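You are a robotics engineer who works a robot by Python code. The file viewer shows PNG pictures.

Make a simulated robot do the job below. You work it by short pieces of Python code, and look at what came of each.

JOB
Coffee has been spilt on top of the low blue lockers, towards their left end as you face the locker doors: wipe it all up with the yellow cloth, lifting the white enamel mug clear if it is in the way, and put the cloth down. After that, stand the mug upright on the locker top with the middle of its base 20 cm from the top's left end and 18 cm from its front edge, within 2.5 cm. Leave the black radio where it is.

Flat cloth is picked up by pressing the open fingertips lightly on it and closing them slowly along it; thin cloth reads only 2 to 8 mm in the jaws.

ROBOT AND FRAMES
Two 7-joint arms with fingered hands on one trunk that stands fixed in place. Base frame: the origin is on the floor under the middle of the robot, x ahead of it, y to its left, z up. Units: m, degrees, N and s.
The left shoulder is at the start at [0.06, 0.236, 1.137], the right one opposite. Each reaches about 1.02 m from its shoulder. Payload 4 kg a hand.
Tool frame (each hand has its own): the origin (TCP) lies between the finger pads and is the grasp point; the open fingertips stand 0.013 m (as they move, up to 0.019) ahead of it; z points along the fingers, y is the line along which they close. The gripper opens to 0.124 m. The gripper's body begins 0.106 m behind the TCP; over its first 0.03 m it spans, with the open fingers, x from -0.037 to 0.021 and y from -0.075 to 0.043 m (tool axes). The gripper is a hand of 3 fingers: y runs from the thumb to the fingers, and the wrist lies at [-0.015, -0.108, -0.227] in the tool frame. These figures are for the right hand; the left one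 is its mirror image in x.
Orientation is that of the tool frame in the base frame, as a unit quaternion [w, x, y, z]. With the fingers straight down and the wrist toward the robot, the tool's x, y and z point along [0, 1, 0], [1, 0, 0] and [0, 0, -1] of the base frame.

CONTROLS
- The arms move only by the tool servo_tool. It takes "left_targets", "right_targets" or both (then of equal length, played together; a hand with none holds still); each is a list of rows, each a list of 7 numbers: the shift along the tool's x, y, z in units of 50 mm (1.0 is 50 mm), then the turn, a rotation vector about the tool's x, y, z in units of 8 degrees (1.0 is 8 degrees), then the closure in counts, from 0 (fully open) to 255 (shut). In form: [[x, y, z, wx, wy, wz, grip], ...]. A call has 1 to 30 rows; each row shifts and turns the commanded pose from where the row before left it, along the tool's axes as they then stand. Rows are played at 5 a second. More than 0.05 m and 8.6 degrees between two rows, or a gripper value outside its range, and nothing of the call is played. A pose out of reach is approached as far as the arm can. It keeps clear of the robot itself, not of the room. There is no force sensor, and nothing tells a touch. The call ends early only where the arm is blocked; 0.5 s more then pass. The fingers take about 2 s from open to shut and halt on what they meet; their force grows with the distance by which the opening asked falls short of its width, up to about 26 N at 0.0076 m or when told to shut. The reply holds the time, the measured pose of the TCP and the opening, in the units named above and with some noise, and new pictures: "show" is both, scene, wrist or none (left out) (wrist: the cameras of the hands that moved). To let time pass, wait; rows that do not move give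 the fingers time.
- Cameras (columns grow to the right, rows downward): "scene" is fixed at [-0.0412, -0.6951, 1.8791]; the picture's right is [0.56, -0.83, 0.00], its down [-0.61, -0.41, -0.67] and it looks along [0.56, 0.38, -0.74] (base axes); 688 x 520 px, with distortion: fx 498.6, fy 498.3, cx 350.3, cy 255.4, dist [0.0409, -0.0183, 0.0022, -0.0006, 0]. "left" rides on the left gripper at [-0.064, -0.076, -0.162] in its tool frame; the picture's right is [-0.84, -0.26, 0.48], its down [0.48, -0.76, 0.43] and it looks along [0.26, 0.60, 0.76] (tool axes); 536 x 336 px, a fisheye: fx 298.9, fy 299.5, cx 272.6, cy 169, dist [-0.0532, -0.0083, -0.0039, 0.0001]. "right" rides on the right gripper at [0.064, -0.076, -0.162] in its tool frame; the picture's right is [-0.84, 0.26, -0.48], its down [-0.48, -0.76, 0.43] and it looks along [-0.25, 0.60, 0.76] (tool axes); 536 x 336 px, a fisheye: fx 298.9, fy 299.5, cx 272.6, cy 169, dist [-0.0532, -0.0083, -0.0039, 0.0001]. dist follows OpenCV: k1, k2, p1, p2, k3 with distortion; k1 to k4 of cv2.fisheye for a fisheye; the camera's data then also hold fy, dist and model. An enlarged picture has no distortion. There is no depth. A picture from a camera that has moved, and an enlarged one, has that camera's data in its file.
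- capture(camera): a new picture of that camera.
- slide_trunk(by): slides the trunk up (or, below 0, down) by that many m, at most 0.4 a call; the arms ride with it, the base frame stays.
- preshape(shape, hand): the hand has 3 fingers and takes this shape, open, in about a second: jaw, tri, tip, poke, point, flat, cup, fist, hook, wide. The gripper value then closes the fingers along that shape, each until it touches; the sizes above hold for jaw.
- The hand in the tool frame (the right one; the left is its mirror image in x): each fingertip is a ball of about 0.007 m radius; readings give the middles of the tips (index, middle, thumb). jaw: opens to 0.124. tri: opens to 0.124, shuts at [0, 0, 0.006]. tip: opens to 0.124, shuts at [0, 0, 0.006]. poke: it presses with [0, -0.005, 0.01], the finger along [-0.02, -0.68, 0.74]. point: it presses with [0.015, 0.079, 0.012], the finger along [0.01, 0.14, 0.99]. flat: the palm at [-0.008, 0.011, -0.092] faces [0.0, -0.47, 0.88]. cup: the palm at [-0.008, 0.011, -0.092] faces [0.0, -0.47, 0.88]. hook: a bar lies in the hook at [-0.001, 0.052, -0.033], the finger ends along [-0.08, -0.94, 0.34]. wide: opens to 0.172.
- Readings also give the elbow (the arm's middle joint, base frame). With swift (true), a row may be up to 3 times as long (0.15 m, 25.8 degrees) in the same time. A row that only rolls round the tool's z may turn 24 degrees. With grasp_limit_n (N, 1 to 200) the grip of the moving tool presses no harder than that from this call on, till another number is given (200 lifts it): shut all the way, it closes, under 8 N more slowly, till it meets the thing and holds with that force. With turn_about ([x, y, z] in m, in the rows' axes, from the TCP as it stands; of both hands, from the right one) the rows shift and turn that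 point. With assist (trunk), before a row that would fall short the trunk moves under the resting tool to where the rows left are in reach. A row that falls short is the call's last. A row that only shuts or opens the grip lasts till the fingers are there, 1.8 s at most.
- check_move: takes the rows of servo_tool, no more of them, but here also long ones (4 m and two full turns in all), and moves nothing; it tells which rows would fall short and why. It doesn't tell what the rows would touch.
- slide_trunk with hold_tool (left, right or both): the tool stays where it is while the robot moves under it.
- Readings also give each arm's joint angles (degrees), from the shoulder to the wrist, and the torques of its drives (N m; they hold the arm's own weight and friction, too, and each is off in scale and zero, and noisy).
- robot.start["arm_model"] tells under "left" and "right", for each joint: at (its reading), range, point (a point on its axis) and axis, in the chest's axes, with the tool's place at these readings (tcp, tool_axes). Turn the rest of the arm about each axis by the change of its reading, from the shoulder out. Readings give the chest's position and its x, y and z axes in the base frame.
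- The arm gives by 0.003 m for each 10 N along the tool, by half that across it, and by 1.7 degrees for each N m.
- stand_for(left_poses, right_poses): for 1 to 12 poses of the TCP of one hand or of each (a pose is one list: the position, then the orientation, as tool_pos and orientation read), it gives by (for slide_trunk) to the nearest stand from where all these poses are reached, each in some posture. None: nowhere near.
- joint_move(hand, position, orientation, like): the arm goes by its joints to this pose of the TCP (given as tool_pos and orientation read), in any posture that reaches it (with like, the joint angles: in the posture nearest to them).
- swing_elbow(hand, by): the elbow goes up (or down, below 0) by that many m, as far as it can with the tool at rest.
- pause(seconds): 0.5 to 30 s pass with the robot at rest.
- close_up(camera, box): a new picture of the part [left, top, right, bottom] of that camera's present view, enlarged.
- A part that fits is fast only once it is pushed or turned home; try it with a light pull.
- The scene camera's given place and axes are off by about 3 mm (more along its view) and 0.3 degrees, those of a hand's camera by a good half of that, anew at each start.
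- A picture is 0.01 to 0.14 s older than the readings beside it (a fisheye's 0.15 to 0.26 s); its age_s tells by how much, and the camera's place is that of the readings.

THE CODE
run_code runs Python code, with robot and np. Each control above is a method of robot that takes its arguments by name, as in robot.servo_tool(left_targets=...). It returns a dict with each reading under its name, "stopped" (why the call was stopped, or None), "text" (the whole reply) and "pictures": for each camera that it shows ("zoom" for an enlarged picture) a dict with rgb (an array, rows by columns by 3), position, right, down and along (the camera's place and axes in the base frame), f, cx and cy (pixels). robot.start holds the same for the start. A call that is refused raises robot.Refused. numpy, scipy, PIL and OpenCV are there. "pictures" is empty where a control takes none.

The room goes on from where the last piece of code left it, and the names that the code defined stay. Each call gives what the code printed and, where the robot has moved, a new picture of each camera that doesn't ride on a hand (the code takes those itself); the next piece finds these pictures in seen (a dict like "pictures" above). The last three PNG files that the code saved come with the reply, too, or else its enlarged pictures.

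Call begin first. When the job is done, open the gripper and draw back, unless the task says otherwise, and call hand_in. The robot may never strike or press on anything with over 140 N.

Request:
begin()

```text
The code runs in /workdir/runs/start0.
time_s: 0.0
left_tool_pos: [0.5209, 0.016, 1.2267]
left_orientation: [0.001, 0.707, 0.707, -0.001]
left_finger_gap: 0.1236
left_shape: jaw
left_fingertips: [[-0.008, 0.0689, 0.0049], [0.0086, 0.0693, 0.0053], [0.0008, -0.0692, 0.0021]]
left_joint angles: [-40.5, 12.1, -0.1, 108.1, -49.7, 51.7, 62.9]
left_joint torques: [-4.22, -9.33, 3.77, -8.92, -0.48, -0.48, 0.05]
left_elbow: [0.1519, 0.2937, 1.5234]
right_tool_pos: [0.3865, -0.3959, 1.2291]
right_orientation: [0.0, 0.707, 0.707, 0.0]
right_finger_gap: 0.1238
right_shape: jaw
right_fingertips: [[0.0081, 0.0688, 0.0048], [-0.0087, 0.0684, 0.005], [0.0, -0.0688, 0.0015]]
right_joint angles: [22.4, -27.5, 5.1, 124.9, -3.9, 41.4, -21.8]
right_joint torques: [-0.41, -3.28, 2.75, -8.59, 0.29, -0.64, 0.02]
right_elbow: [-0.0752, -0.3075, 1.5068]
trunk travel left (down, up): [-0.5, 0.09]
chest position: [0.0005, -0.0008, 1.1371]
chest axes: [[1.0, 0.0004, -0.0007], [-0.0004, 1.0, 0.0005], [0.0007, -0.0005, 1.0]]
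at 0 s; pictures: scene
```

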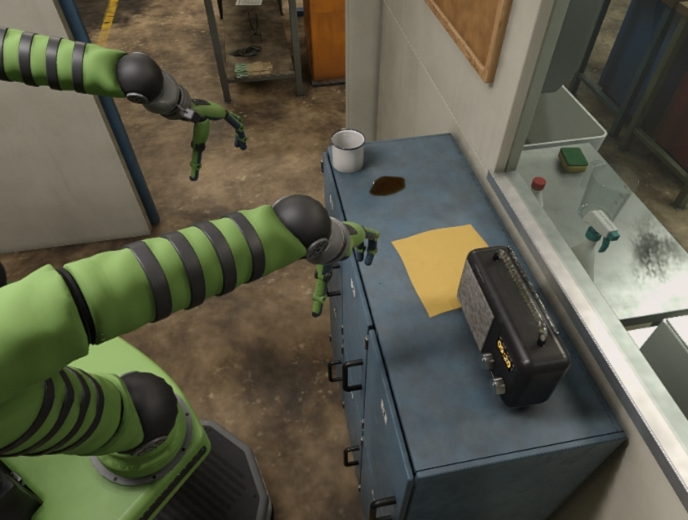

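```python
from PIL import Image
print(robot.start.keys())
print(robot.start['arm_model'])
for k,v in robot.start['pictures'].items():
    print(k,{a:b for a,b in v.items() if a!='rgb'})
r=robot.capture(camera='left'); L0=r['pictures']['left']; Image.fromarray(L0['rgb']).resize((1072,672)).save('l.png')
print({a:b for a,b in L0.items() if a!='rgb'})
r=robot.capture(camera='right'); R0=r['pictures']['right']; Image.fromarray(R0['rgb']).resize((1072,672)).save('r.png')
r=robot.close_up(camera='scene',box=[300,110,520,280]); Z0=r['pictures']['zoom']; Image.fromarray(Z0['rgb']).save('z.png')
print({a:b for a,b in Z0.items() if a!='rgb'},Z0['rgb'].shape)
```

```text
dict_keys(['stopped', 'text', 'time_s', 'left_tool_pos', 'left_orientation', 'left_finger_gap', 'left_shape', 'left_fingertips', 'left_joint angles', 'left_joint torques', 'left_elbow', 'right_tool_pos', 'right_orientation', 'right_finger_gap', 'right_shape', 'right_fingertips', 'right_joint angles', 'right_joint torques', 'right_elbow', 'trunk travel left (down, up)', 'chest position', 'chest axes', 'pictures', 'arm_model'])
{'left': {'at': [-40.49, 12.09, -0.07, 108.06, -49.67, 51.71, 62.92], 'range': [[-129.0, 129.0], [-84.0, 118.0], [-147.0, 147.0], [2.0, 147.0], [-164.0, 164.0], [-115.0, 115.0], [-172.0, 172.0]], 'point': [[0.0593, 0.1771, -0.1614], [0.0592, 0.2362, 0.0002], [0.0781, 0.261, 0.1153], [0.1515, 0.2927, 0.3848], [0.2447, 0.2093, 0.3879], [0.4111, 0.0327, 0.3175], [0.4532, 0.0327, 0.2617]], 'axis': [[-0.0007, 0.3434, 0.9392], [0.6495, 0.7143, -0.2607], [-0.1586, -0.208, -0.9652], [0.6486, 0.7151, -0.2607], [-0.6586, 0.699, 0.2788], [0.7107, 0.4558, 0.5359], [-0.6024, 0.0006, 0.7982]], 'slides': [False, False, False, False, False, False, False], 'tcp': [0.5188, 0.0174, 0.0909], 'tool_axes': [[-0.0002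, 1.0, -0.0009], [1.0, 0.0002, 0.0007], [0.0007, -0.0009, -1.0]]}, 'right': {'at': [22.38, -27.46, 5.13, 124.93, -3.92, 41.41, -21.77], 'range': [[-129.0, 129.0], [-84.0, 118.0], [-147.0, 147.0], [2.0, 147.0], [-164.0, 164.0], [-115.0, 115.0], [-172.0, 172.0]], 'point': [[0.0593, -0.1761, -0.1612], [0.0592, -0.235, 0.0005], [0.0082, -0.2515, 0.107], [-0.0772, -0.3057, 0.3692], [0.0402, -0.3482, 0.3786], [0.2781, -0.4101, 0.3209], [0.3203, -0.4101, 0.265]], 'axis': [[0.0007, 0.3424, -0.9396], [0.3806, 0.8688, 0.3169], [-0.4271, -0.1388, 0.8935], [0.3057, 0.9078, 0.2872], [0.9422, -0.245, -0.2285], [0.2957, 0.9289, 0.2229], [0.6024, -0.0002, -0.7982]], 'slides': [False, False, False, False, False, False, False], 'tcp': [0.3859, -0.3951, 0.0943], 'tool_axes': [[-0.0004, 1.0, -0.0006], [1.0, 0.0004, 0.0008], [0.0008, -0.0006, -1.0]]}}
scene {'position': array([-0.0412, -0.6951,  1.8791]), 'right': array([ 0.5604, -0.8282,  0.    ]), 'down': array([-0.6116, -0.4139, -0.6742]), 'along': array([ 0.5584,  0.3779, -0.7385]), 'f': 498.6, 'cx': 350.3, 'cy': 255.4, 'fy': 498.3, 'dist': array([ 0.0409, -0.0183,  0.0022, -0.0006,  0.    ]), 'model': 'radial', 'age_s': 0.036}
right {'position': array([ 0.3122, -0.3326,  1.3912]), 'right': array([ 0.257 , -0.8378,  0.4818]), 'down': array([-0.7609, -0.4828, -0.4336]), 'along': array([ 0.5959, -0.2551, -0.7615]), 'f': 298.9, 'cx': 272.6, 'cy': 169.0, 'fy': 299.5, 'dist': array([-0.0532, -0.0083, -0.0039,  0.0001]), 'model': 'fisheye', 'age_s': 0.238}
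left {'position': array([ 0.445 , -0.0477,  1.3883]), 'right': array([-0.2573, -0.8378, -0.4816]), 'down': array([-0.7605,  0.4831, -0.434 ]), 'along': array([ 0.5962,  0.2546, -0.7614]), 'f': 298.9, 'cx': 272.6, 'cy': 169.0, 'fy': 299.5, 'dist': array([-0.0532, -0.0083, -0.0039,  0.0001]), 'model': 'fisheye', 'age_s': 0.222}
{'position': array([ 0.445 , -0.0477,  1.3883]), 'right': array([-0.2573, -0.8378, -0.4816]), 'down': array([-0.7605,  0.4831, -0.434 ]), 'along': array([ 0.5962,  0.2546, -0.7614]), 'f': 298.9, 'cx': 272.6, 'cy': 169.0, 'fy': 299.5, 'dist': array([-0.0532, -0.0083, -0.0039,  0.0001]), 'model': 'fisheye', 'age_s': 0.222}
{'position': array([-0.0412, -0.6951,  1.8791]), 'right': array([ 0.5604, -0.8282,  0.    ]), 'down': array([-0.6116, -0.4139, -0.6742]), 'along': array([ 0.5584,  0.3779, -0.7385]), 'f': 1515.4, 'cx': 163.4, 'cy': 441.2, 'age_s': 0.036} (516, 688, 3)
at 0 s; pictures: l.png, r.png, z.png
```

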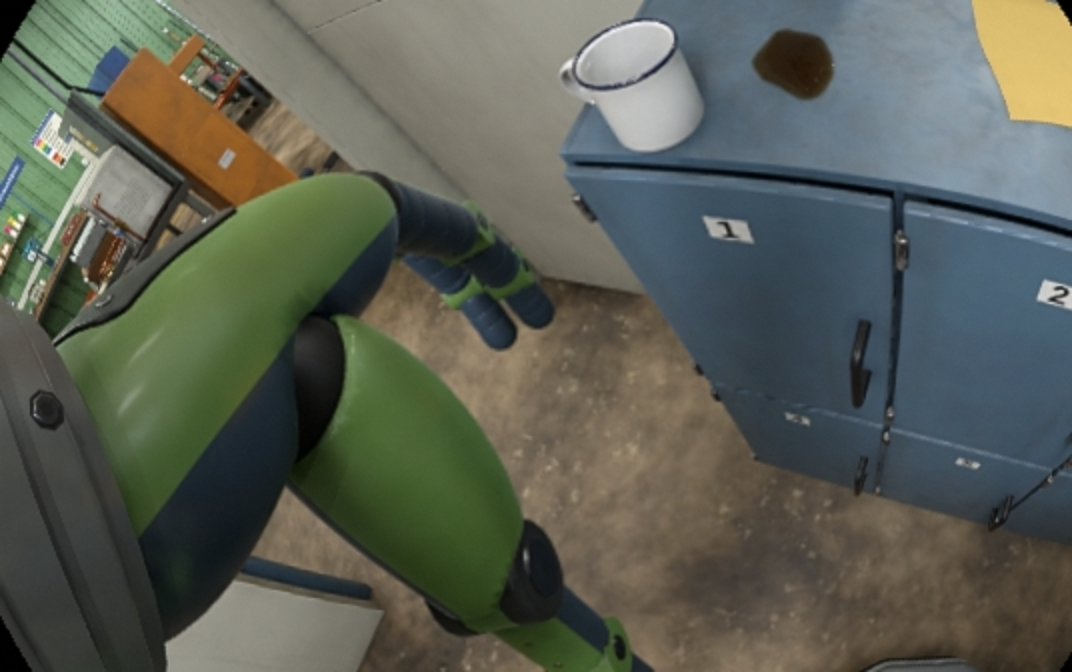

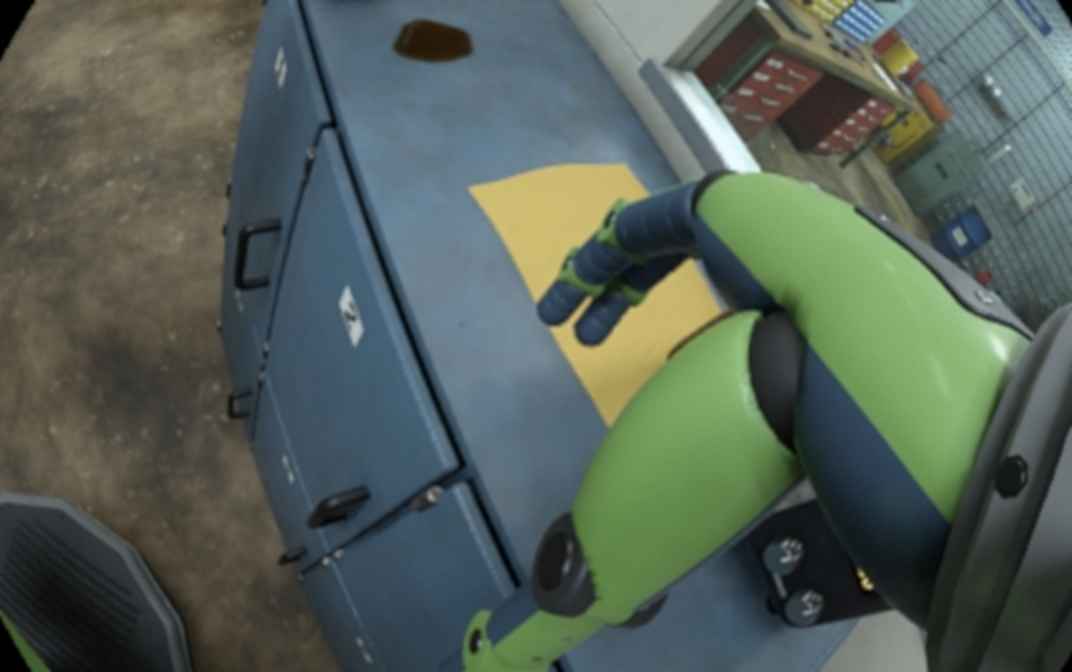

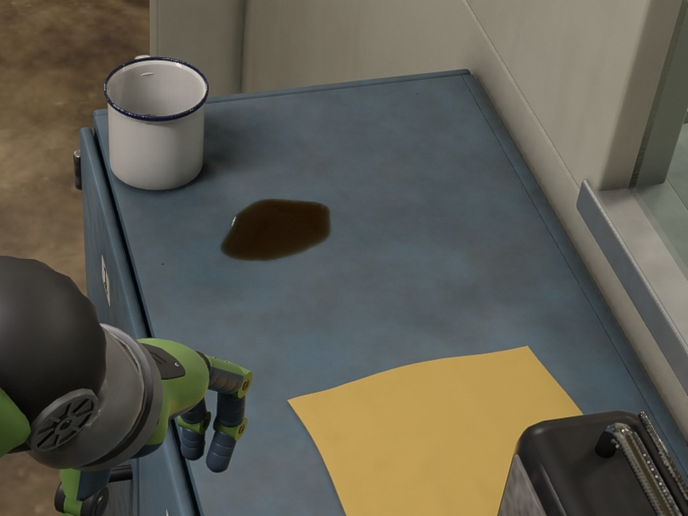

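```python
import cv2
from scipy.spatial.transform import Rotation as Rot
np.set_printoptions(precision=4,suppress=True)
S0=robot.start['pictures']['scene']
def ray(P,u,v):
    f=P['f'];fy=P.get('fy',f)
    K=np.array([[f,0,P['cx']],[0,fy,P['cy']],[0,0,1.]])
    pt=np.array([[[u,v]]],float)
    if P.get('model')=='fisheye': x,y=cv2.fisheye.undistortPoints(pt,K,np.array(P['dist'],float))[0,0]
    elif 'dist' in P: x,y=cv2.undistortPoints(pt,K,np.array(P['dist'],float))[0,0]
    else: x,y=(u-P['cx'])/f,(v-P['cy'])/fy
    d=x*np.array(P['right'])+y*np.array(P['down'])+np.array(P['along'])
    return np.array(P['position']),d/np.linalg.norm(d)
def proj(P,X):
    X=np.atleast_2d(X)-P['position']
    c=np.stack([X@P['right'],X@P['down'],X@P['along']],1)
    f=P['f'];fy=P.get('fy',f)
    K=np.array([[f,0,P['cx']],[0,fy,P['cy']],[0,0,1.]])
    if P.get('model')=='fisheye': return cv2.fisheye.projectPoints(c[None],np.zeros(3),np.zeros(3),K,np.array(P['dist'],float))[0][0]
    return cv2.projectPoints(c,np.zeros(3),np.zeros(3),K,np.array(P.get('dist',np.zeros(5)),float))[0][:,0]
def tri(*obs):
    A=np.zeros((3,3));b=np.zeros(3);rs=[]
    for P,u,v in obs:
        o,d=ray(P,u,v);M=np.eye(3)-np.outer(d,d);A+=M;b+=M@o;rs.append((o,M))
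    X=np.linalg.solve(A,b)
    return X,[round(float(np.linalg.norm(M@(X-o))),4) for o,M in rs]
def onz(P,u,v,z):
    o,d=ray(P,u,v);return o+d*(z-o[2])/d[2]
h=lambda u:u/2-0.25
print('FL',tri((Z0,94,112),(L0,h(563),h(155))))
print('cloth NL',tri((Z0,288,401),(L0,h(1010),h(119)),(R0,h(469),h(188))))
print('cloth FL',tri((Z0,528,346),(R0,h(626),h(164))))
print('spill',tri((Z0,277,229),(R0,h(433),h(41)),(L0,h(794),h(64))))
print('rim',tri((Z0,156,88),(L0,h(626),h(54))))
```

```text
FL (array([ 0.8597, -0.0096,  1.0737]), [0.0031, 0.0031])
cloth NL (array([ 0.656 , -0.3374,  1.0688]), [0.0028, 0.0015, 0.0038])
cloth FL (array([ 0.8022, -0.4597,  1.0741]), [0.0021, 0.0021])
spill (array([ 0.8213, -0.2273,  1.0656]), [0.004, 0.0036, 0.002])
rim (array([ 0.831 , -0.0969,  1.1486]), [0.0034, 0.0034])
at 0 s; pictures: none, as the robot has not moved
```

```python
for n,P,u,v in [('FL',Z0,94,112),('BL',Z0,469,70),('FR',S0,415,473),('BR',S0,626,432),('clothNL',Z0,288,401),('clothFL',Z0,528,346),('clothNR',S0,431,317),('mugbase front',Z0,157,190),('spill l',Z0,221,246),('spill r',Z0,331,222),('spill t',Z0,275,199),('spill b',Z0,255,261),('radio1',S0,459,300),('radio2',S0,507,406),('radio3',S0,548,398),('f1',Z0,151,335),('f2',Z0,200,510)]:
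    print(n,onz(P,u,v,1.07))
r=robot.close_up(camera='scene',box=[380,200,640,440]); Z1=r['pictures']['zoom']; Image.fromarray(Z1['rgb']).save('z1.png')
r=robot.close_up(camera='scene',box=[310,115,425,205]); Z2=r['pictures']['zoom']; Image.fromarray(Z2['rgb']).save('z2.png')
r=robot.close_up(camera='left',box=[260,0,430,110]); Z3=r['pictures']['zoom']; Image.fromarray(Z3['rgb']).save('z3.png')
```

```text
FL [ 0.8684 -0.0039  1.07  ]
BL [ 1.1177 -0.2544  1.07  ]
FR [ 0.2465 -0.6225  1.07  ]
BR [ 0.4998 -0.8761  1.07  ]
clothNL [ 0.6557 -0.3349  1.07  ]
clothFL [ 0.8092 -0.4573  1.07  ]
clothNR [ 0.5236 -0.505   1.07  ]
mugbase front [ 0.8075 -0.1142  1.07  ]
spill l [ 0.7764 -0.1988  1.07  ]
spill r [ 0.8536 -0.2581  1.07  ]
spill t [ 0.8534 -0.2037  1.07  ]
spill b [ 0.7761 -0.2317  1.07  ]
radio1 [ 0.5928 -0.5322  1.07  ]
radio2 [ 0.4321 -0.6989  1.07  ]
radio3 [ 0.486  -0.7514  1.07  ]
f1 [ 0.6572 -0.2109  1.07  ]
f2 [ 0.5313 -0.3384  1.07  ]
at 0 s; pictures: z1.png, z2.png, z3.png
```

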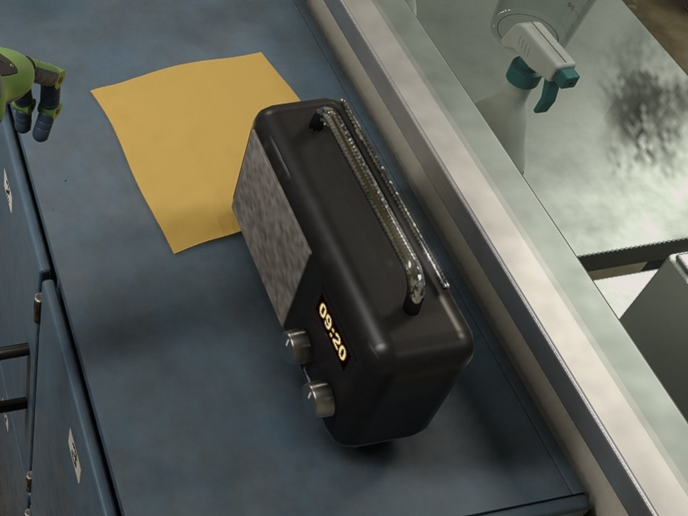

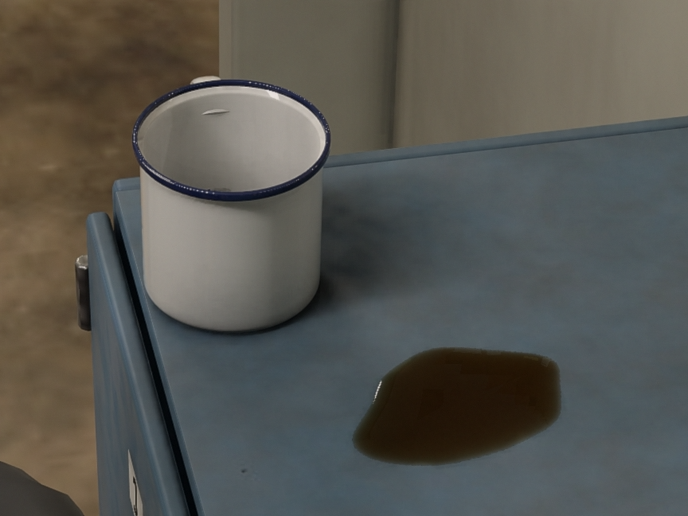

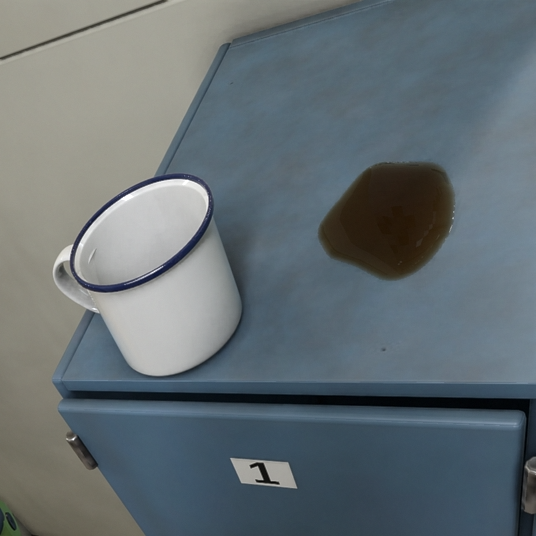

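```python
from scipy.optimize import least_squares
def rimpix(P,box):
    im=P['rgb'].astype(int)
    m=(im[...,2]-im[...,0]>12)&(im[...,1]<55)&(im[...,2]-im[...,1]>14)
    mm=np.zeros_like(m);mm[box[1]:box[3],box[0]:box[2]]=1
    v,u=np.nonzero(m&mm);return np.stack([u,v],1)
p2=rimpix(Z2,[125,70,340,210]);p3=rimpix(Z3,[60,165,220,300]);print(len(p2),len(p3))
def rays(P,px): return np.array([ray(P,u,v)[1] for u,v in px])
d2=rays(Z2,p2);d3=rays(Z3,p3)
def res(p):
    o=[]
    for P,d in((Z2,d2),(Z3,d3)):
        X=P['position']+d*((p[2]-P['position'][2])/d[:,2])[:,None]
        o.append(np.hypot(X[:,0]-p[0],X[:,1]-p[1])-p[3])
    return np.concatenate(o)
s=least_squares(res,[0.83,-0.09,1.15,0.04],loss='soft_l1',f_scale=0.002);print(s.x,np.std(s.fun))
for P,d in((Z2,d2),(Z3,d3)):
  for z in (1.14,1.15,1.16):
    X=P['position']+d*((z-P['position'][2])/d[:,2])[:,None]
    s=least_squares(lambda p:np.hypot(X[:,0]-p[0],X[:,1]-p[1])-p[2],[0.83,-0.09,0.04],loss='soft_l1',f_scale=0.002);print(z,s.x)
print('handle',tri((Z2,204,78),(Z3,62,253)))
print('FL',tri((Z2,116,183),(Z3,54,378)))
print('BL',tri((Z0,469,70),(Z3,225,44)))
print('speck',tri((Z2,244,470),(Z3,383,349)))
```

```text
1348 1176
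[ 0.8366 -0.0921  1.1466  0.0431] 0.003912066571946194
1.14 [ 0.8466 -0.086   0.0434]
1.15 [ 0.8346 -0.0942  0.0428]
1.16 [ 0.8226 -0.1025  0.0423]
1.14 [ 0.8417 -0.0987  0.0434]
1.15 [ 0.8257 -0.0966  0.0416]
1.16 [ 0.8097 -0.0946  0.0399]
handle (array([ 0.8702, -0.0556,  1.1434]), [0.0027, 0.0027])
FL (array([ 0.8609, -0.0102,  1.0748]), [0.002, 0.002])
BL (array([ 1.1142, -0.256 ,  1.0686]), [0.0033, 0.0033])
speck (array([ 0.7277, -0.1735,  1.0722]), [0.0012, 0.0012])
at 0 s; pictures: none, as the robot has not moved
```

```python
AM=robot.start['arm_model']
st=dict(robot.start)
grip={'left':0,'right':0}
def q2R(q): return Rot.from_quat([q[1],q[2],q[3],q[0]]).as_matrix()
def R2q(R):
    q=Rot.from_matrix(R).as_quat();return [float(q[3]),float(q[0]),float(q[1]),float(q[2])]
def Rz(a): return Rot.from_euler('z',a,degrees=True).as_matrix()
def Rx(a): return Rot.from_euler('x',a,degrees=True).as_matrix()
def Ry(a): return Rot.from_euler('y',a,degrees=True).as_matrix()
RD=np.array([[0,1,0],[1,0,0],[0,0,-1.]]).T
def ori(yaw,ty=0,tx=0): return Rz(yaw)@RD@Ry(ty)@Rx(tx)
def fk(hand,q,chest_z=1.137):
    m=AM[hand];R=np.eye(3);t=np.zeros(3);pts=[]
    for i in range(7):
        a=np.array(m['axis'][i]);a/=np.linalg.norm(a);p=np.array(m['point'][i])
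        pts.append(R@p+t)
        Ri=Rot.from_rotvec(a*np.radians(q[i]-m['at'][i])).as_matrix()
        t=t+R@(p-Ri@p);R=R@Ri
    off=np.array([0,0,chest_z])
    return R@np.array(m['tcp'])+t+off,R@np.array(m['tool_axes']).T,np.array(pts)+off
def ik(hand,p,R,q0,cz):
    lo,hi=np.array(AM[hand]['range']).T
    def f(q):
        a,b,_=fk(hand,q,cz);return np.r_[(a-p)*10,Rot.from_matrix(b@R.T).as_rotvec(),(q-q0)*1e-4]
    s=least_squares(f,np.clip(q0,lo+1,hi-1),bounds=(lo,hi));return s.x.round(0),np.linalg.norm(s.fun[:6]).round(3)
def pose(hand): return np.array(st[hand+'_tool_pos']),q2R(st[hand+'_orientation'])
def upd(r):
    st.update({k:v for k,v in r.items() if k!='pictures'});return r
def mkrows(p0,R0,p1,R1,g,step=0.03,astep=6,n=None):
    rv=Rot.from_matrix(R0.T@R1).as_rotvec()
    if n is None: n=max(1,int(np.ceil(max(np.linalg.norm(p1-p0)/step,np.degrees(np.linalg.norm(rv))/astep))))
    rows=[];R=R0
    for i in range(n):
        rows.append([float(x) for x in np.r_[R.T@(p1-p0)/n/0.05,np.degrees(rv)/n/8]]+[g])
        R=R@Rot.from_rotvec(rv/n).as_matrix()
    return rows
def play(hand,rows,**kw):
    for i in range(0,len(rows),30):
        r=upd(robot.servo_tool(**{hand+'_targets':rows[i:i+30]},**kw))
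        if r['stopped']: print('STOPPED',r['stopped']);break
    return r
def rep(hand):
    print(hand,'t',st['time_s'],'pos',st[hand+'_tool_pos'],'gap',st[hand+'_finger_gap'],'q',st[hand+'_joint angles'],'tau',st[hand+'_joint torques'],'elbow',st[hand+'_elbow'],'cz',st['chest position'][2])
def move(hand,p,R=None,g=None,step=0.03,astep=6,quiet=False,**kw):
    p0,R0=pose(hand)
    if R is None:R=R0
    if g is not None: grip[hand]=g
    r=play(hand,mkrows(p0,R0,np.array(p,float),R,grip[hand],step,astep),**kw)
    if not quiet:
        rep(hand);p1,R1=pose(hand);print('  err',p1-p,np.degrees(Rot.from_matrix(R1@R.T).as_rotvec()).round(1))
    return r
def chk(hand,p,R):
    p0,R0=pose(hand);r=robot.check_move(**{hand+'_targets':mkrows(p0,R0,np.array(p,float),R,grip[hand],0.045,8)});print(r['text'])
def snap(cam,name=None,box=None,scale=2):
    if box is None:
        P=robot.capture(camera=cam)['pictures'][cam];im=Image.fromarray(P['rgb']);im=im.resize((im.width*scale,im.height*scale),Image.BICUBIC)
    else:
        P=robot.close_up(camera=cam,box=box)['pictures']['zoom'];im=Image.fromarray(P['rgb'])
    if name: im.save(name)
    return P
FLc=np.array([0.866,-0.006,0]);U=np.array([-0.709,-0.705,0]);V=np.array([0.705,-0.709,0])
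def L2B(u,v,z): return FLc+u*U+v*V+np.array([0,0,z])
def B2L(X): return np.array([(X-FLc)@U,(X-FLc)@V,X[2]])
mug=np.array([0.836,-0.093,1.12]);tgt=L2B(0.2,0.18,1.125);print(tgt)
qL=np.array(st['left_joint angles'])
for cz in(1.137,1.22):
  for ty in (0,20,30,40,50):
    print(cz,ty,'pick',*ik('left',mug,ori(-43,ty),qL,cz),'place',[ik('left',tgt,ori(y,ty),qL,cz) for y in (-70,-85)])
```

```text
[ 0.8511 -0.2746  1.125 ]
1.137 0 pick [-21.  76.  24.  12. -29.  65. -21.] 0.02 place [(array([ -35.,   85.,  -51.,   12., -116.,  -47.,  128.]), np.float64(0.471)), (array([ -33.,   84.,  -41.,   12., -120.,  -49.,  112.]), np.float64(0.556))]
1.137 20 pick [-23.  65.  16.  40. -46.  49.  -8.] 0.0 place [(array([-31.,  84.,  29.,  12., -38.,  43., -43.]), np.float64(0.284)), (array([ -37.,   85.,  -51.,   12., -118.,  -47.,  106.]), np.float64(0.317))]
1.137 30 pick [-27.  62.   9.  48. -55.  44.  -0.] 0.0 place [(array([-33.,  84.,  22.,  12., -39.,  41., -43.]), np.float64(0.188)), (array([ -38.,   86.,  -58.,   12., -116.,  -46.,  104.]), np.float64(0.193))]
1.137 40 pick [-32.  61.   1.  54. -64.  41.   8.] 0.0 place [(array([-36.,  85.,  18.,  12., -44.,  40., -41.]), np.float64(0.095)), (array([ -39.,   87.,  -61.,   12., -119.,  -44.,  102.]), np.float64(0.069))]
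1.137 50 pick [-38.  62.  -7.  58. -74.  39.  18.] 0.0 place [(array([-38.,  86.,  12.,  13., -49.,  39., -37.]), np.float64(0.005)), (array([-28.,  77.,  28.,  32., -53.,  30., -52.]), np.float64(0.0))]
1.22 0 pick [-14.  73.  27.  33. -34.  51. -16.] 0.0 place [(array([ -33.,   90.,  -49.,   12., -116.,  -45.,  125.]), np.float64(0.415)), (array([ -32.,   89.,  -44.,   12., -115.,  -48.,  109.]), np.float64(0.502))]
1.22 20 pick [-21.  66.  14.  50. -52.  39.  -0.] 0.0 place [(array([ -37.,   91.,  -62.,   12., -118.,  -42.,  123.]), np.float64(0.224)), (array([ -35.,   90.,  -53.,   12., -115.,  -46.,  103.]), np.float64(0.259))]
1.22 30 pick [-26.  65.   5.  55. -61.  36.   9.] 0.0 place [(array([ -39.,   92.,  -67.,   12., -121.,  -41.,  124.]), np.float64(0.129)), (array([ -36.,   91.,  -57.,   12., -115.,  -44.,  102.]), np.float64(0.135))]
1.22 40 pick [-33.  65.  -4.  59. -71.  34.  20.] 0.0 place [(array([-34.,  90.,  16.,  12., -44.,  38., -39.]), np.float64(0.038)), (array([ -38.,   92.,  -59.,   12., -118.,  -42.,  101.]), np.float64(0.011))]
1.22 50 pick [-38.  67. -12.  62. -82.  34.  31.] 0.0 place [(array([-35.,  83.,   8.,  30., -62.,  28., -18.]), np.float64(0.0)), (array([ -47.,   83.,  -45.,   40., -114.,  -23.,   74.]), np.float64(0.0))]
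at 0 s; pictures: none, as the robot has not moved
```

```python
upd(robot.slide_trunk(by=0.08));rep('left');print(st['trunk travel left (down, up)'])
Rg=ori(-43,50)
pre=mug-0.10*Rg[:,2]+np.array([0,0,0.05]);print(pre)
chk('left',pre,Rg)
move('left',pre,Rg)
L1=snap('left','l.png')
```

```text
left t 1.7 pos [0.5202, 0.0169, 1.3068] gap 0.1236 q [-40.6, 12.2, -0.2, 108.0, -49.6, 51.8, 62.9] tau [-4.92, -9.81, 4.37, -9.26, -0.43, -0.42, -0.06] elbow [0.1515, 0.289, 1.602] cz 1.2156
[-0.58, 0.01]
[ 0.7838 -0.149   1.2343]
every row is in reach
left fingertips at the last pose, as now bent (base frame): [[0.833, -0.197, 1.226], [0.841, -0.189, 1.239], [0.734, -0.101, 1.234]]
left t 5.4 pos [0.7825, -0.1489, 1.2335] gap 0.1235 q [-42.3, 59.6, -2.4, 60.0, -75.9, 46.8, 19.6] tau [-7.13, -24.42, 2.48, -8.84, -0.7, -0.3, 0.06] elbow [0.33, 0.0651, 1.4562] cz 1.2152
  err [-0.0013  0.0001 -0.0008] [ 0.2 -0.   0.2]
at 5 s; pictures: scene, l.png
```

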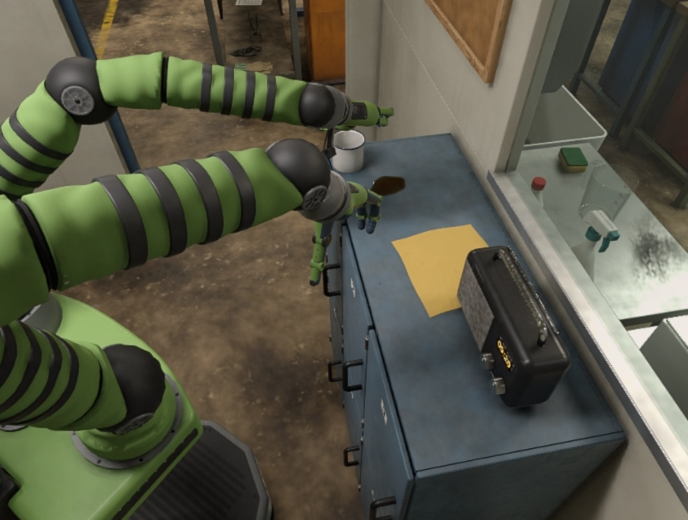

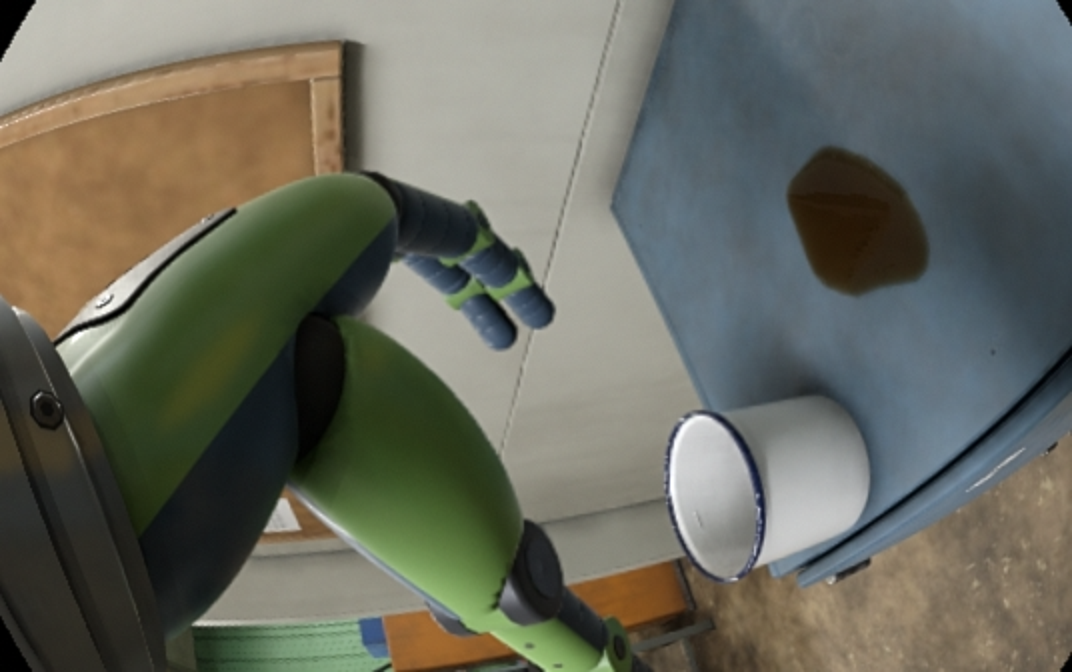

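```python
Z4=snap('left','z4.png',[310,170,470,310])
Z5=snap('left','z5.png',[280,50,520,200])
print(Z4['rgb'].shape,Z5['rgb'].shape)
print('speck',tri((Z2,244,470),(Z3,383,349),(L1,h(993),h(352))), tri((Z3,383,349),(L1,h(993),h(352))))
print('BL',tri((Z0,469,70),(Z3,225,44),(L1,h(612),h(207))),tri((Z3,225,44),(L1,h(612),h(207))))
print('FL',tri((Z2,116,183),(Z3,54,378),(L1,h(773),h(575))),tri((Z3,54,378),(L1,h(773),h(575))))
```

```text
(536, 536, 3) (536, 536, 3)
speck (array([ 0.7297, -0.1749,  1.0709]), [0.0023, 0.002, 0.003]) (array([ 0.7346, -0.1764,  1.0634]), [0.0006, 0.0006])
BL (array([ 1.1146, -0.2563,  1.0672]), [0.0043, 0.0023, 0.002]) (array([ 1.1121, -0.2567,  1.0662]), [0.0, 0.0])
FL (array([ 0.8698, -0.0091,  1.0678]), [0.0052, 0.0019, 0.0045]) (array([ 0.8765, -0.0089,  1.0615]), [0.0009, 0.0009])
at 5 s; pictures: z4.png, z5.png
```

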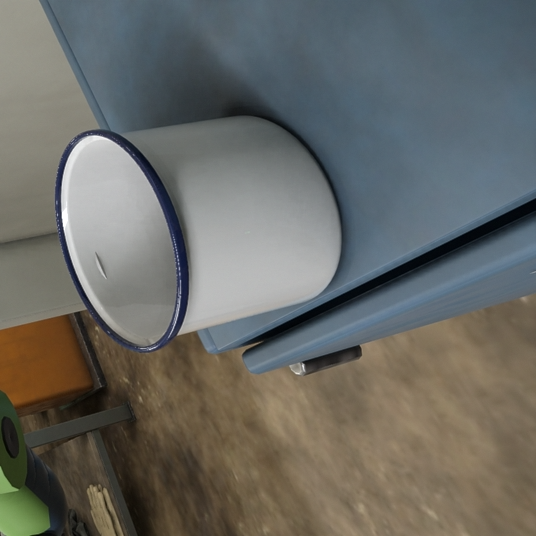

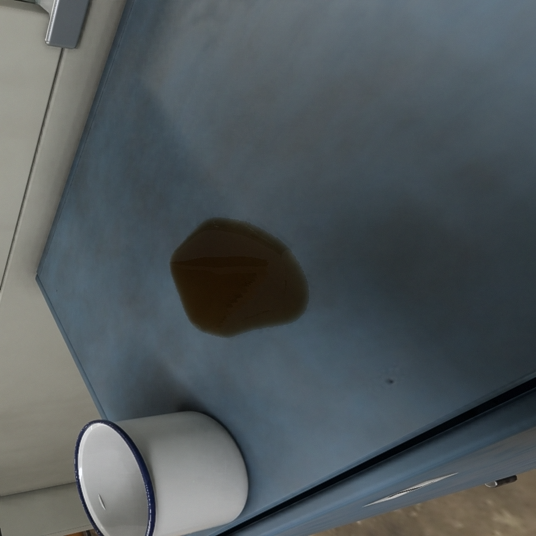

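```python
p4=rimpix(Z4,[45,120,195,360]);print(len(p4))
d4=rays(Z4,p4)
def fitrim(views,x0):
    def res(p):
        th=np.linspace(0,2*np.pi,720);C=np.stack([p[0]+p[3]*np.cos(th),p[1]+p[3]*np.sin(th),p[2]+0*th],1)
        o=[]
        for P,d in views:
            e=C-P['position'];n=np.linalg.norm(e,axis=1);c=(d@(e/n[:,None]).T);j=c.argmax(1)
            o.append(np.arccos(np.clip(c.max(1),-1,1))*n[j]/np.sqrt(len(d)/300))
        return np.concatenate(o)
    s=least_squares(res,x0,loss='soft_l1',f_scale=0.003,diff_step=1e-4);return s.x,np.sqrt(np.mean(s.fun**2))
x0=[0.836,-0.093,1.146,0.043]
print(fitrim([(Z3,d3[::4]),(Z4,d4[::4])],x0))
print(fitrim([(Z2,d2[::4]),(Z3,d3[::4]),(Z4,d4[::4])],x0))
for z in (1.06,1.065,1.07):
    print(z,onz(Z4,209,351,z),onz(Z3,54,378,z),onz(Z2,116,183,z), '|',onz(Z5,390,381,z),onz(Z3,383,349,z),onz(Z2,244,470,z))
```

```text
2399
(array([ 0.8386, -0.0983,  1.142 ,  0.0428]), np.float64(0.0006006284636437717))
(array([ 0.8389, -0.0965,  1.1431,  0.0432]), np.float64(0.0022143849195403933))
1.06 [ 0.8774 -0.0061  1.06  ] [ 0.8771 -0.0089  1.06  ] [0.8806 0.0042 1.06  ] | [ 0.7368 -0.1753  1.06  ] [ 0.7369 -0.1779  1.06  ] [ 0.7411 -0.1651  1.06  ]
1.065 [ 0.8717 -0.0107  1.065 ] [ 0.8705 -0.0095  1.065 ] [ 0.875  -0.0001  1.065 ] | [ 0.7342 -0.1762  1.065 ] [ 0.7325 -0.1759  1.065 ] [ 0.7363 -0.1683  1.065 ]
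1.07 [ 0.8659 -0.0154  1.07  ] [ 0.864  -0.0101  1.07  ] [ 0.8693 -0.0044  1.07  ] | [ 0.7315 -0.1771  1.07  ] [ 0.728 -0.174  1.07 ] [ 0.7315 -0.1715  1.07  ]
at 5 s; pictures: none, as the robot has not moved
```

```python
ZT=1.063
FLc=np.array([0.874,-0.009,0])
mugc=np.array([0.839,-0.098,1.116])
gp=mugc-0.004*Rg[:,2]
move('left',gp-0.07*Rg[:,2]+np.array([0,0,0.01]),Rg,step=0.02)
La=snap('left','la.png')
move('left',gp,Rg,step=0.012)
Lb=snap('left','lb.png')
Zs=snap('scene','zs.png',[290,95,430,205])
```

```text
left t 6.7 pos [0.801, -0.1392, 1.1748] gap 0.1235 q [-41.2, 63.2, -5.5, 61.7, -79.3, 42.3, 26.0] tau [-8.01, -24.56, 2.05, -8.76, -0.73, -0.21, 0.08] elbow [0.342, 0.0559, 1.4327] cz 1.2152
  err [0.0007 0.0003 0.0012] [ 0.3 -0.1  0.2]
left t 8.7 pos [0.8376, -0.1022, 1.1193] gap 0.123 q [-36.5, 66.4, -7.1, 62.0, -85.1, 36.0, 31.3] tau [-7.52, -24.34, 2.23, -8.51, -0.38, 0.09, 0.01] elbow [0.3709, 0.0704, 1.408] cz 1.2176
  err [ 0.0007 -0.002   0.0007] [-0.4 -0.1 -0.4]
at 9 s; pictures: scene, la.png, lb.png, zs.png
```

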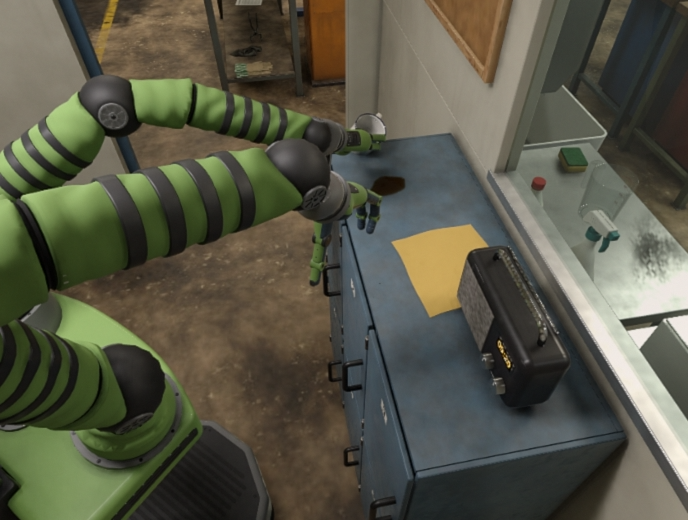

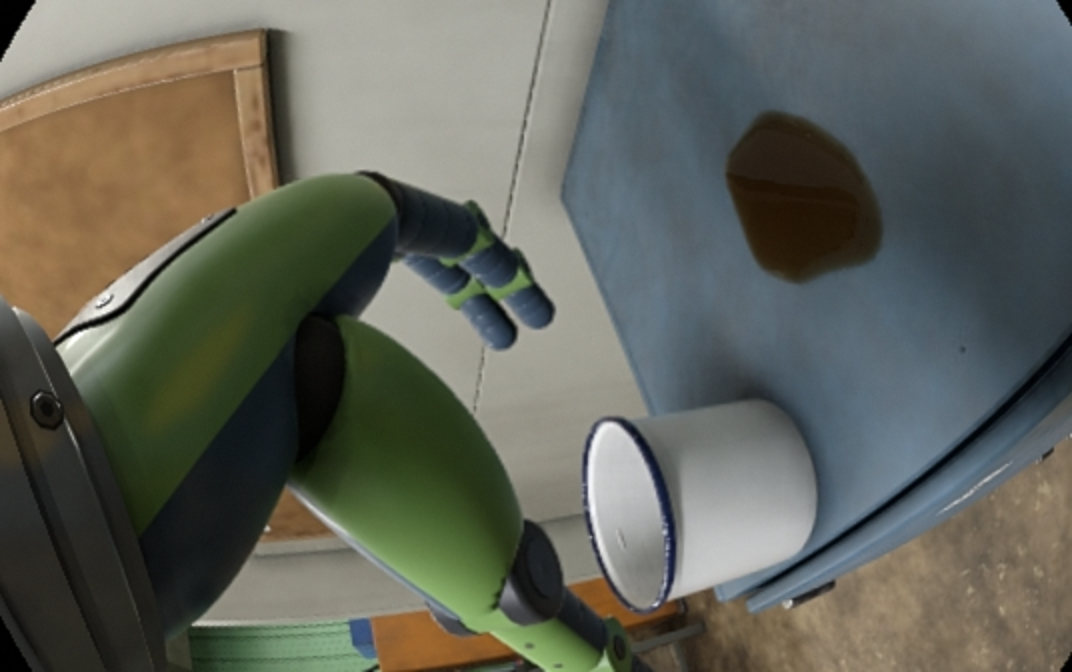

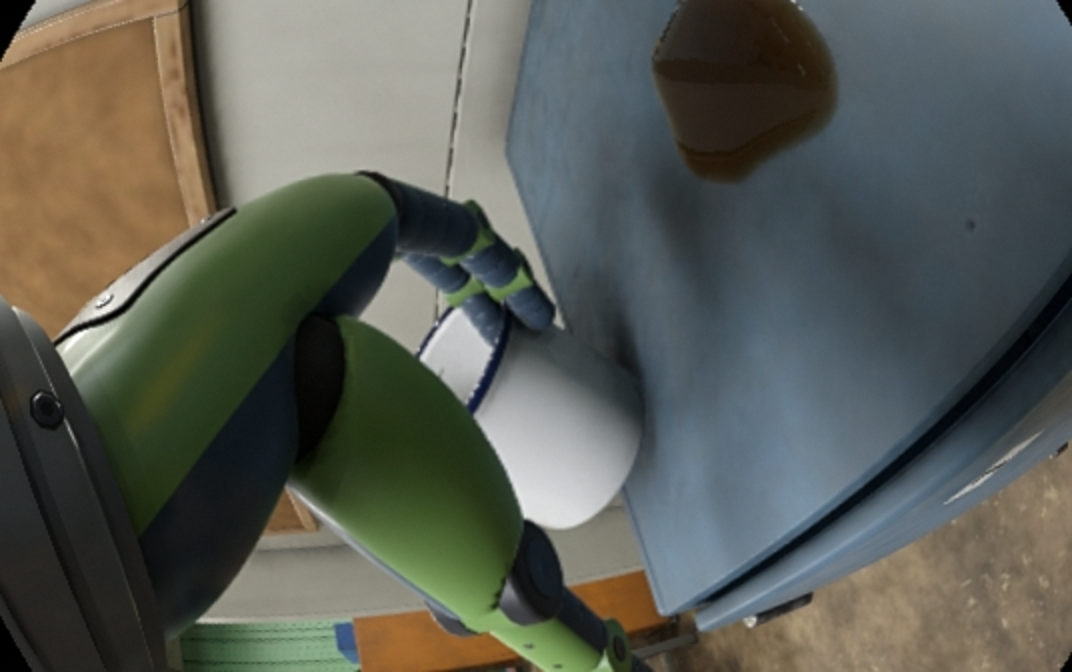

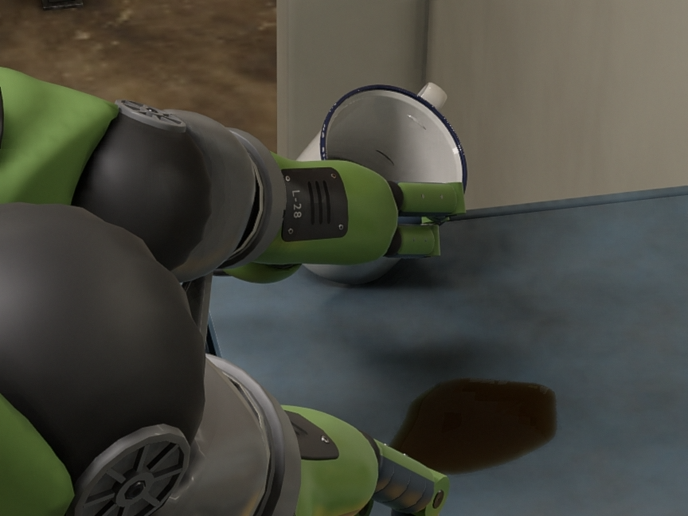

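```python
th=np.linspace(0,2*np.pi,60)
def overlay(P,pts,name,scale=2,col=(255,0,0)):
    im=cv2.resize(P['rgb'],None,fx=scale,fy=scale,interpolation=cv2.INTER_CUBIC)
    for u,v in proj(P,np.array(pts)):
        if abs(u)<5000 and abs(v)<5000: cv2.circle(im,(int((u+.5)*scale),int((v+.5)*scale)),2,col,-1)
    Image.fromarray(im).save(name)
C=np.stack([0.839+0.043*np.cos(th),-0.098+0.043*np.sin(th),1.142+0*th],1)
overlay(La,np.r_[C,C-[0,0,0.079]],'o.png')
Zb=snap('left','zb.png',[190,130,350,290])
Zs2=snap('scene','zs2.png',[320,95,420,170])
print(Zb['position'],Zb['age_s'])
r=upd(robot.pause(seconds=0.5));rep('left');print(st['left_fingertips'])
```

```text
[ 0.6699 -0.1696  1.1738] 0.235
left t 9.2 pos [0.8378, -0.1022, 1.1194] gap 0.1235 q [-36.4, 66.4, -7.1, 62.0, -85.1, 36.0, 31.3] tau [-8.06, -24.37, 1.74, -7.97, -0.47, 0.12, 0.05] elbow [0.3709, 0.0704, 1.408] cz 1.2177
[[-0.0072, 0.0675, 0.0053], [0.0082, 0.0696, 0.0053], [0.0008, -0.0692, 0.0021]]
at 9 s; pictures: scene, o.png, zb.png, zs2.png
```

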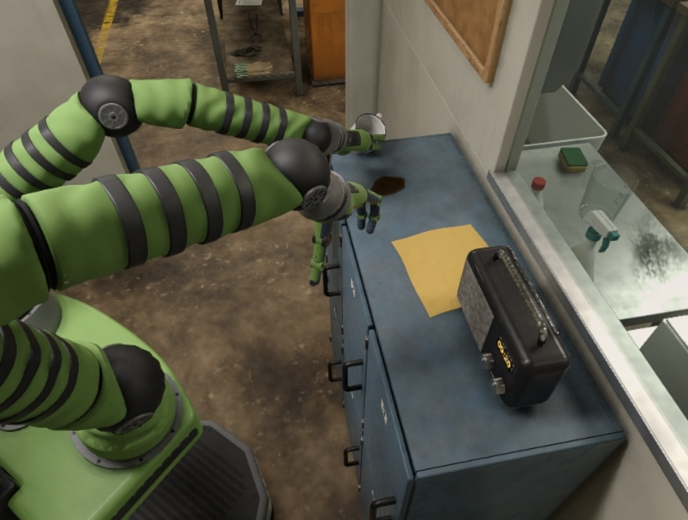

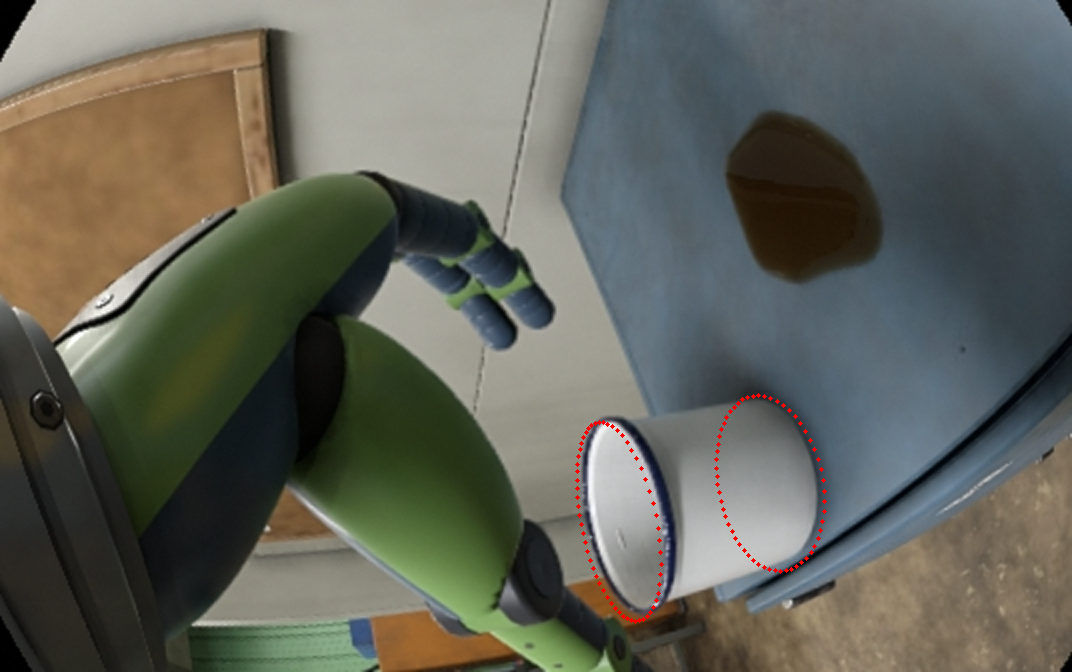

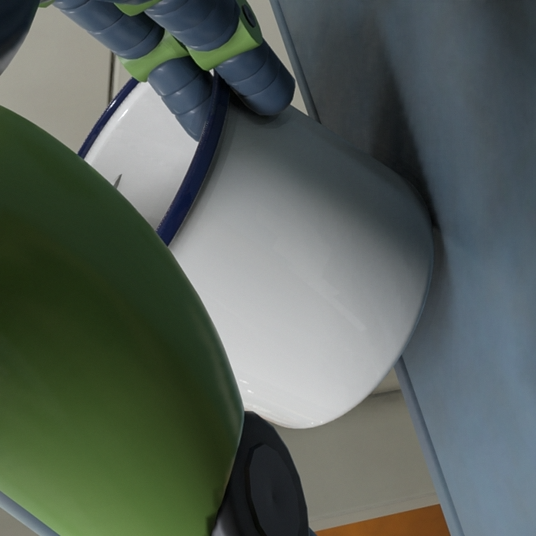

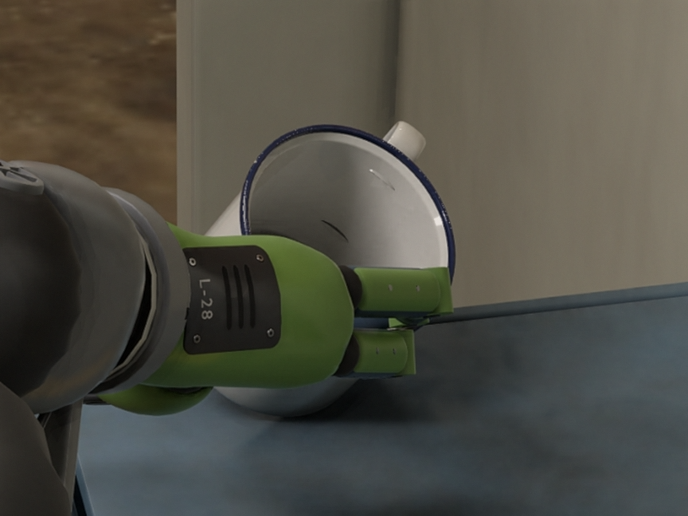

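```python
def rimpix2(P,box):
    im=P['rgb'].astype(int)
    m=(im[...,2]-im[...,0]>12)&(im[...,1]<50)&(im[...,2]-im[...,1]>14)&(abs(im[...,1]-im[...,0])<9)
    mm=np.zeros_like(m);mm[box[1]:box[3],box[0]:box[2]]=1
    v,u=np.nonzero(m&mm);return np.stack([u,v],1)
pa=np.array([(222,85),(216,115),(207,148),(192,185),(176,215),(163,238),(131,85),(112,109),(96,132),(83,152)])
pb=np.array([(245,230),(245,200),(255,169),(280,141),(320,128),(360,133),(395,151),(423,178),(443,210),(452,245),(452,270)])
da=rays(Zb,pa);db=rays(Zs2,pb)
def circ(c,n,r,N=720):
    n=n/np.linalg.norm(n);a=np.cross(n,[0,1,0.01]);a/=np.linalg.norm(a);b=np.cross(n,a);t=np.linspace(0,2*np.pi,N)
    return c+r*(np.outer(np.cos(t),a)+np.outer(np.sin(t),b))
def fit3(views,x0,r=0.0428):
    def res(p):
        C=circ(p[:3],np.array([p[3],p[4],1]),r,2000);o=[]
        for P,d,w in views:
            e=C-P['position'];n=np.linalg.norm(e,axis=1);c=(d@(e/n[:,None]).T);j=c.argmax(1)
            o.append(w*np.arccos(np.clip(c.max(1),-1,1))*n[j])
        return np.concatenate(o)
    s=least_squares(res,x0,diff_step=1e-4);n=np.array([s.x[3],s.x[4],1]);return s.x[:3],n/np.linalg.norm(n),np.sqrt(np.mean(s.fun**2))
Zs2c=dict(Zs2);Zs2c['position']=Zs2['position']+np.array([0.003,-0.007,0])
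for x0 in ([0.9,-0.11,1.14,0.1,-0.5],[0.92,-0.1,1.14,-0.2,-0.4],[0.88,-0.12,1.15,0.3,-0.3]):
    c,n,e=fit3([(Zb,da,1),(Zs2c,db,1)],x0);print(c,n,e,'tilt',np.degrees(np.arccos(n[2])),'loc',B2L(c),'base',B2L(c-0.079*n))
p,R=pose('left')
print('tips',[(p+R@np.array(t)) for t in st['left_fingertips']])
print('rim in tool',R.T@(c-p),R.T@n)
tips=[(p+R@np.array(t)) for t in st['left_fingertips']]
overlay(Zb,np.r_[circ(c,n,0.0428,60),circ(c-0.079*n,n,0.04,60),tips,[p]],'o1.png',1)
overlay(Zs2c,np.r_[circ(c,n,0.0428,60),circ(c-0.079*n,n,0.04,60),tips,[p]],'o2.png',1)
Lc=snap('left')
overlay(Lc,np.r_[C,C-[0,0,0.079],tips,[p]],'o3.png')
```

```text
[ 0.9131 -0.1226  1.1456] [-0.1608 -0.5754  0.8019] 0.0004775257397890395 tilt 36.686745735403676 loc [0.0524 0.1081 1.1456] base [0.0114 0.0849 1.0822]
[ 0.913  -0.1227  1.1456] [-0.1609 -0.5762  0.8013] 0.0004774013474585746 tilt 36.74285917842856 loc [0.0525 0.1081 1.1456] base [0.0114 0.0848 1.0823]
[ 0.9402 -0.1102  1.1369] [ 0.3951 -0.324   0.8596] 0.009079491012980011 tilt 30.72701945496619 loc [0.0244 0.1184 1.1369] base [0.0285 0.0782 1.069 ]
tips [array([ 0.8865, -0.1491,  1.1109]), array([ 0.8948, -0.1432,  1.1227]), array([ 0.789 , -0.0531,  1.1182])]
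rim in tool [0.0547 0.0799 0.0383] [ 0.6775  0.5149 -0.5252]
at 9 s; pictures: o1.png, o2.png, o3.png
```

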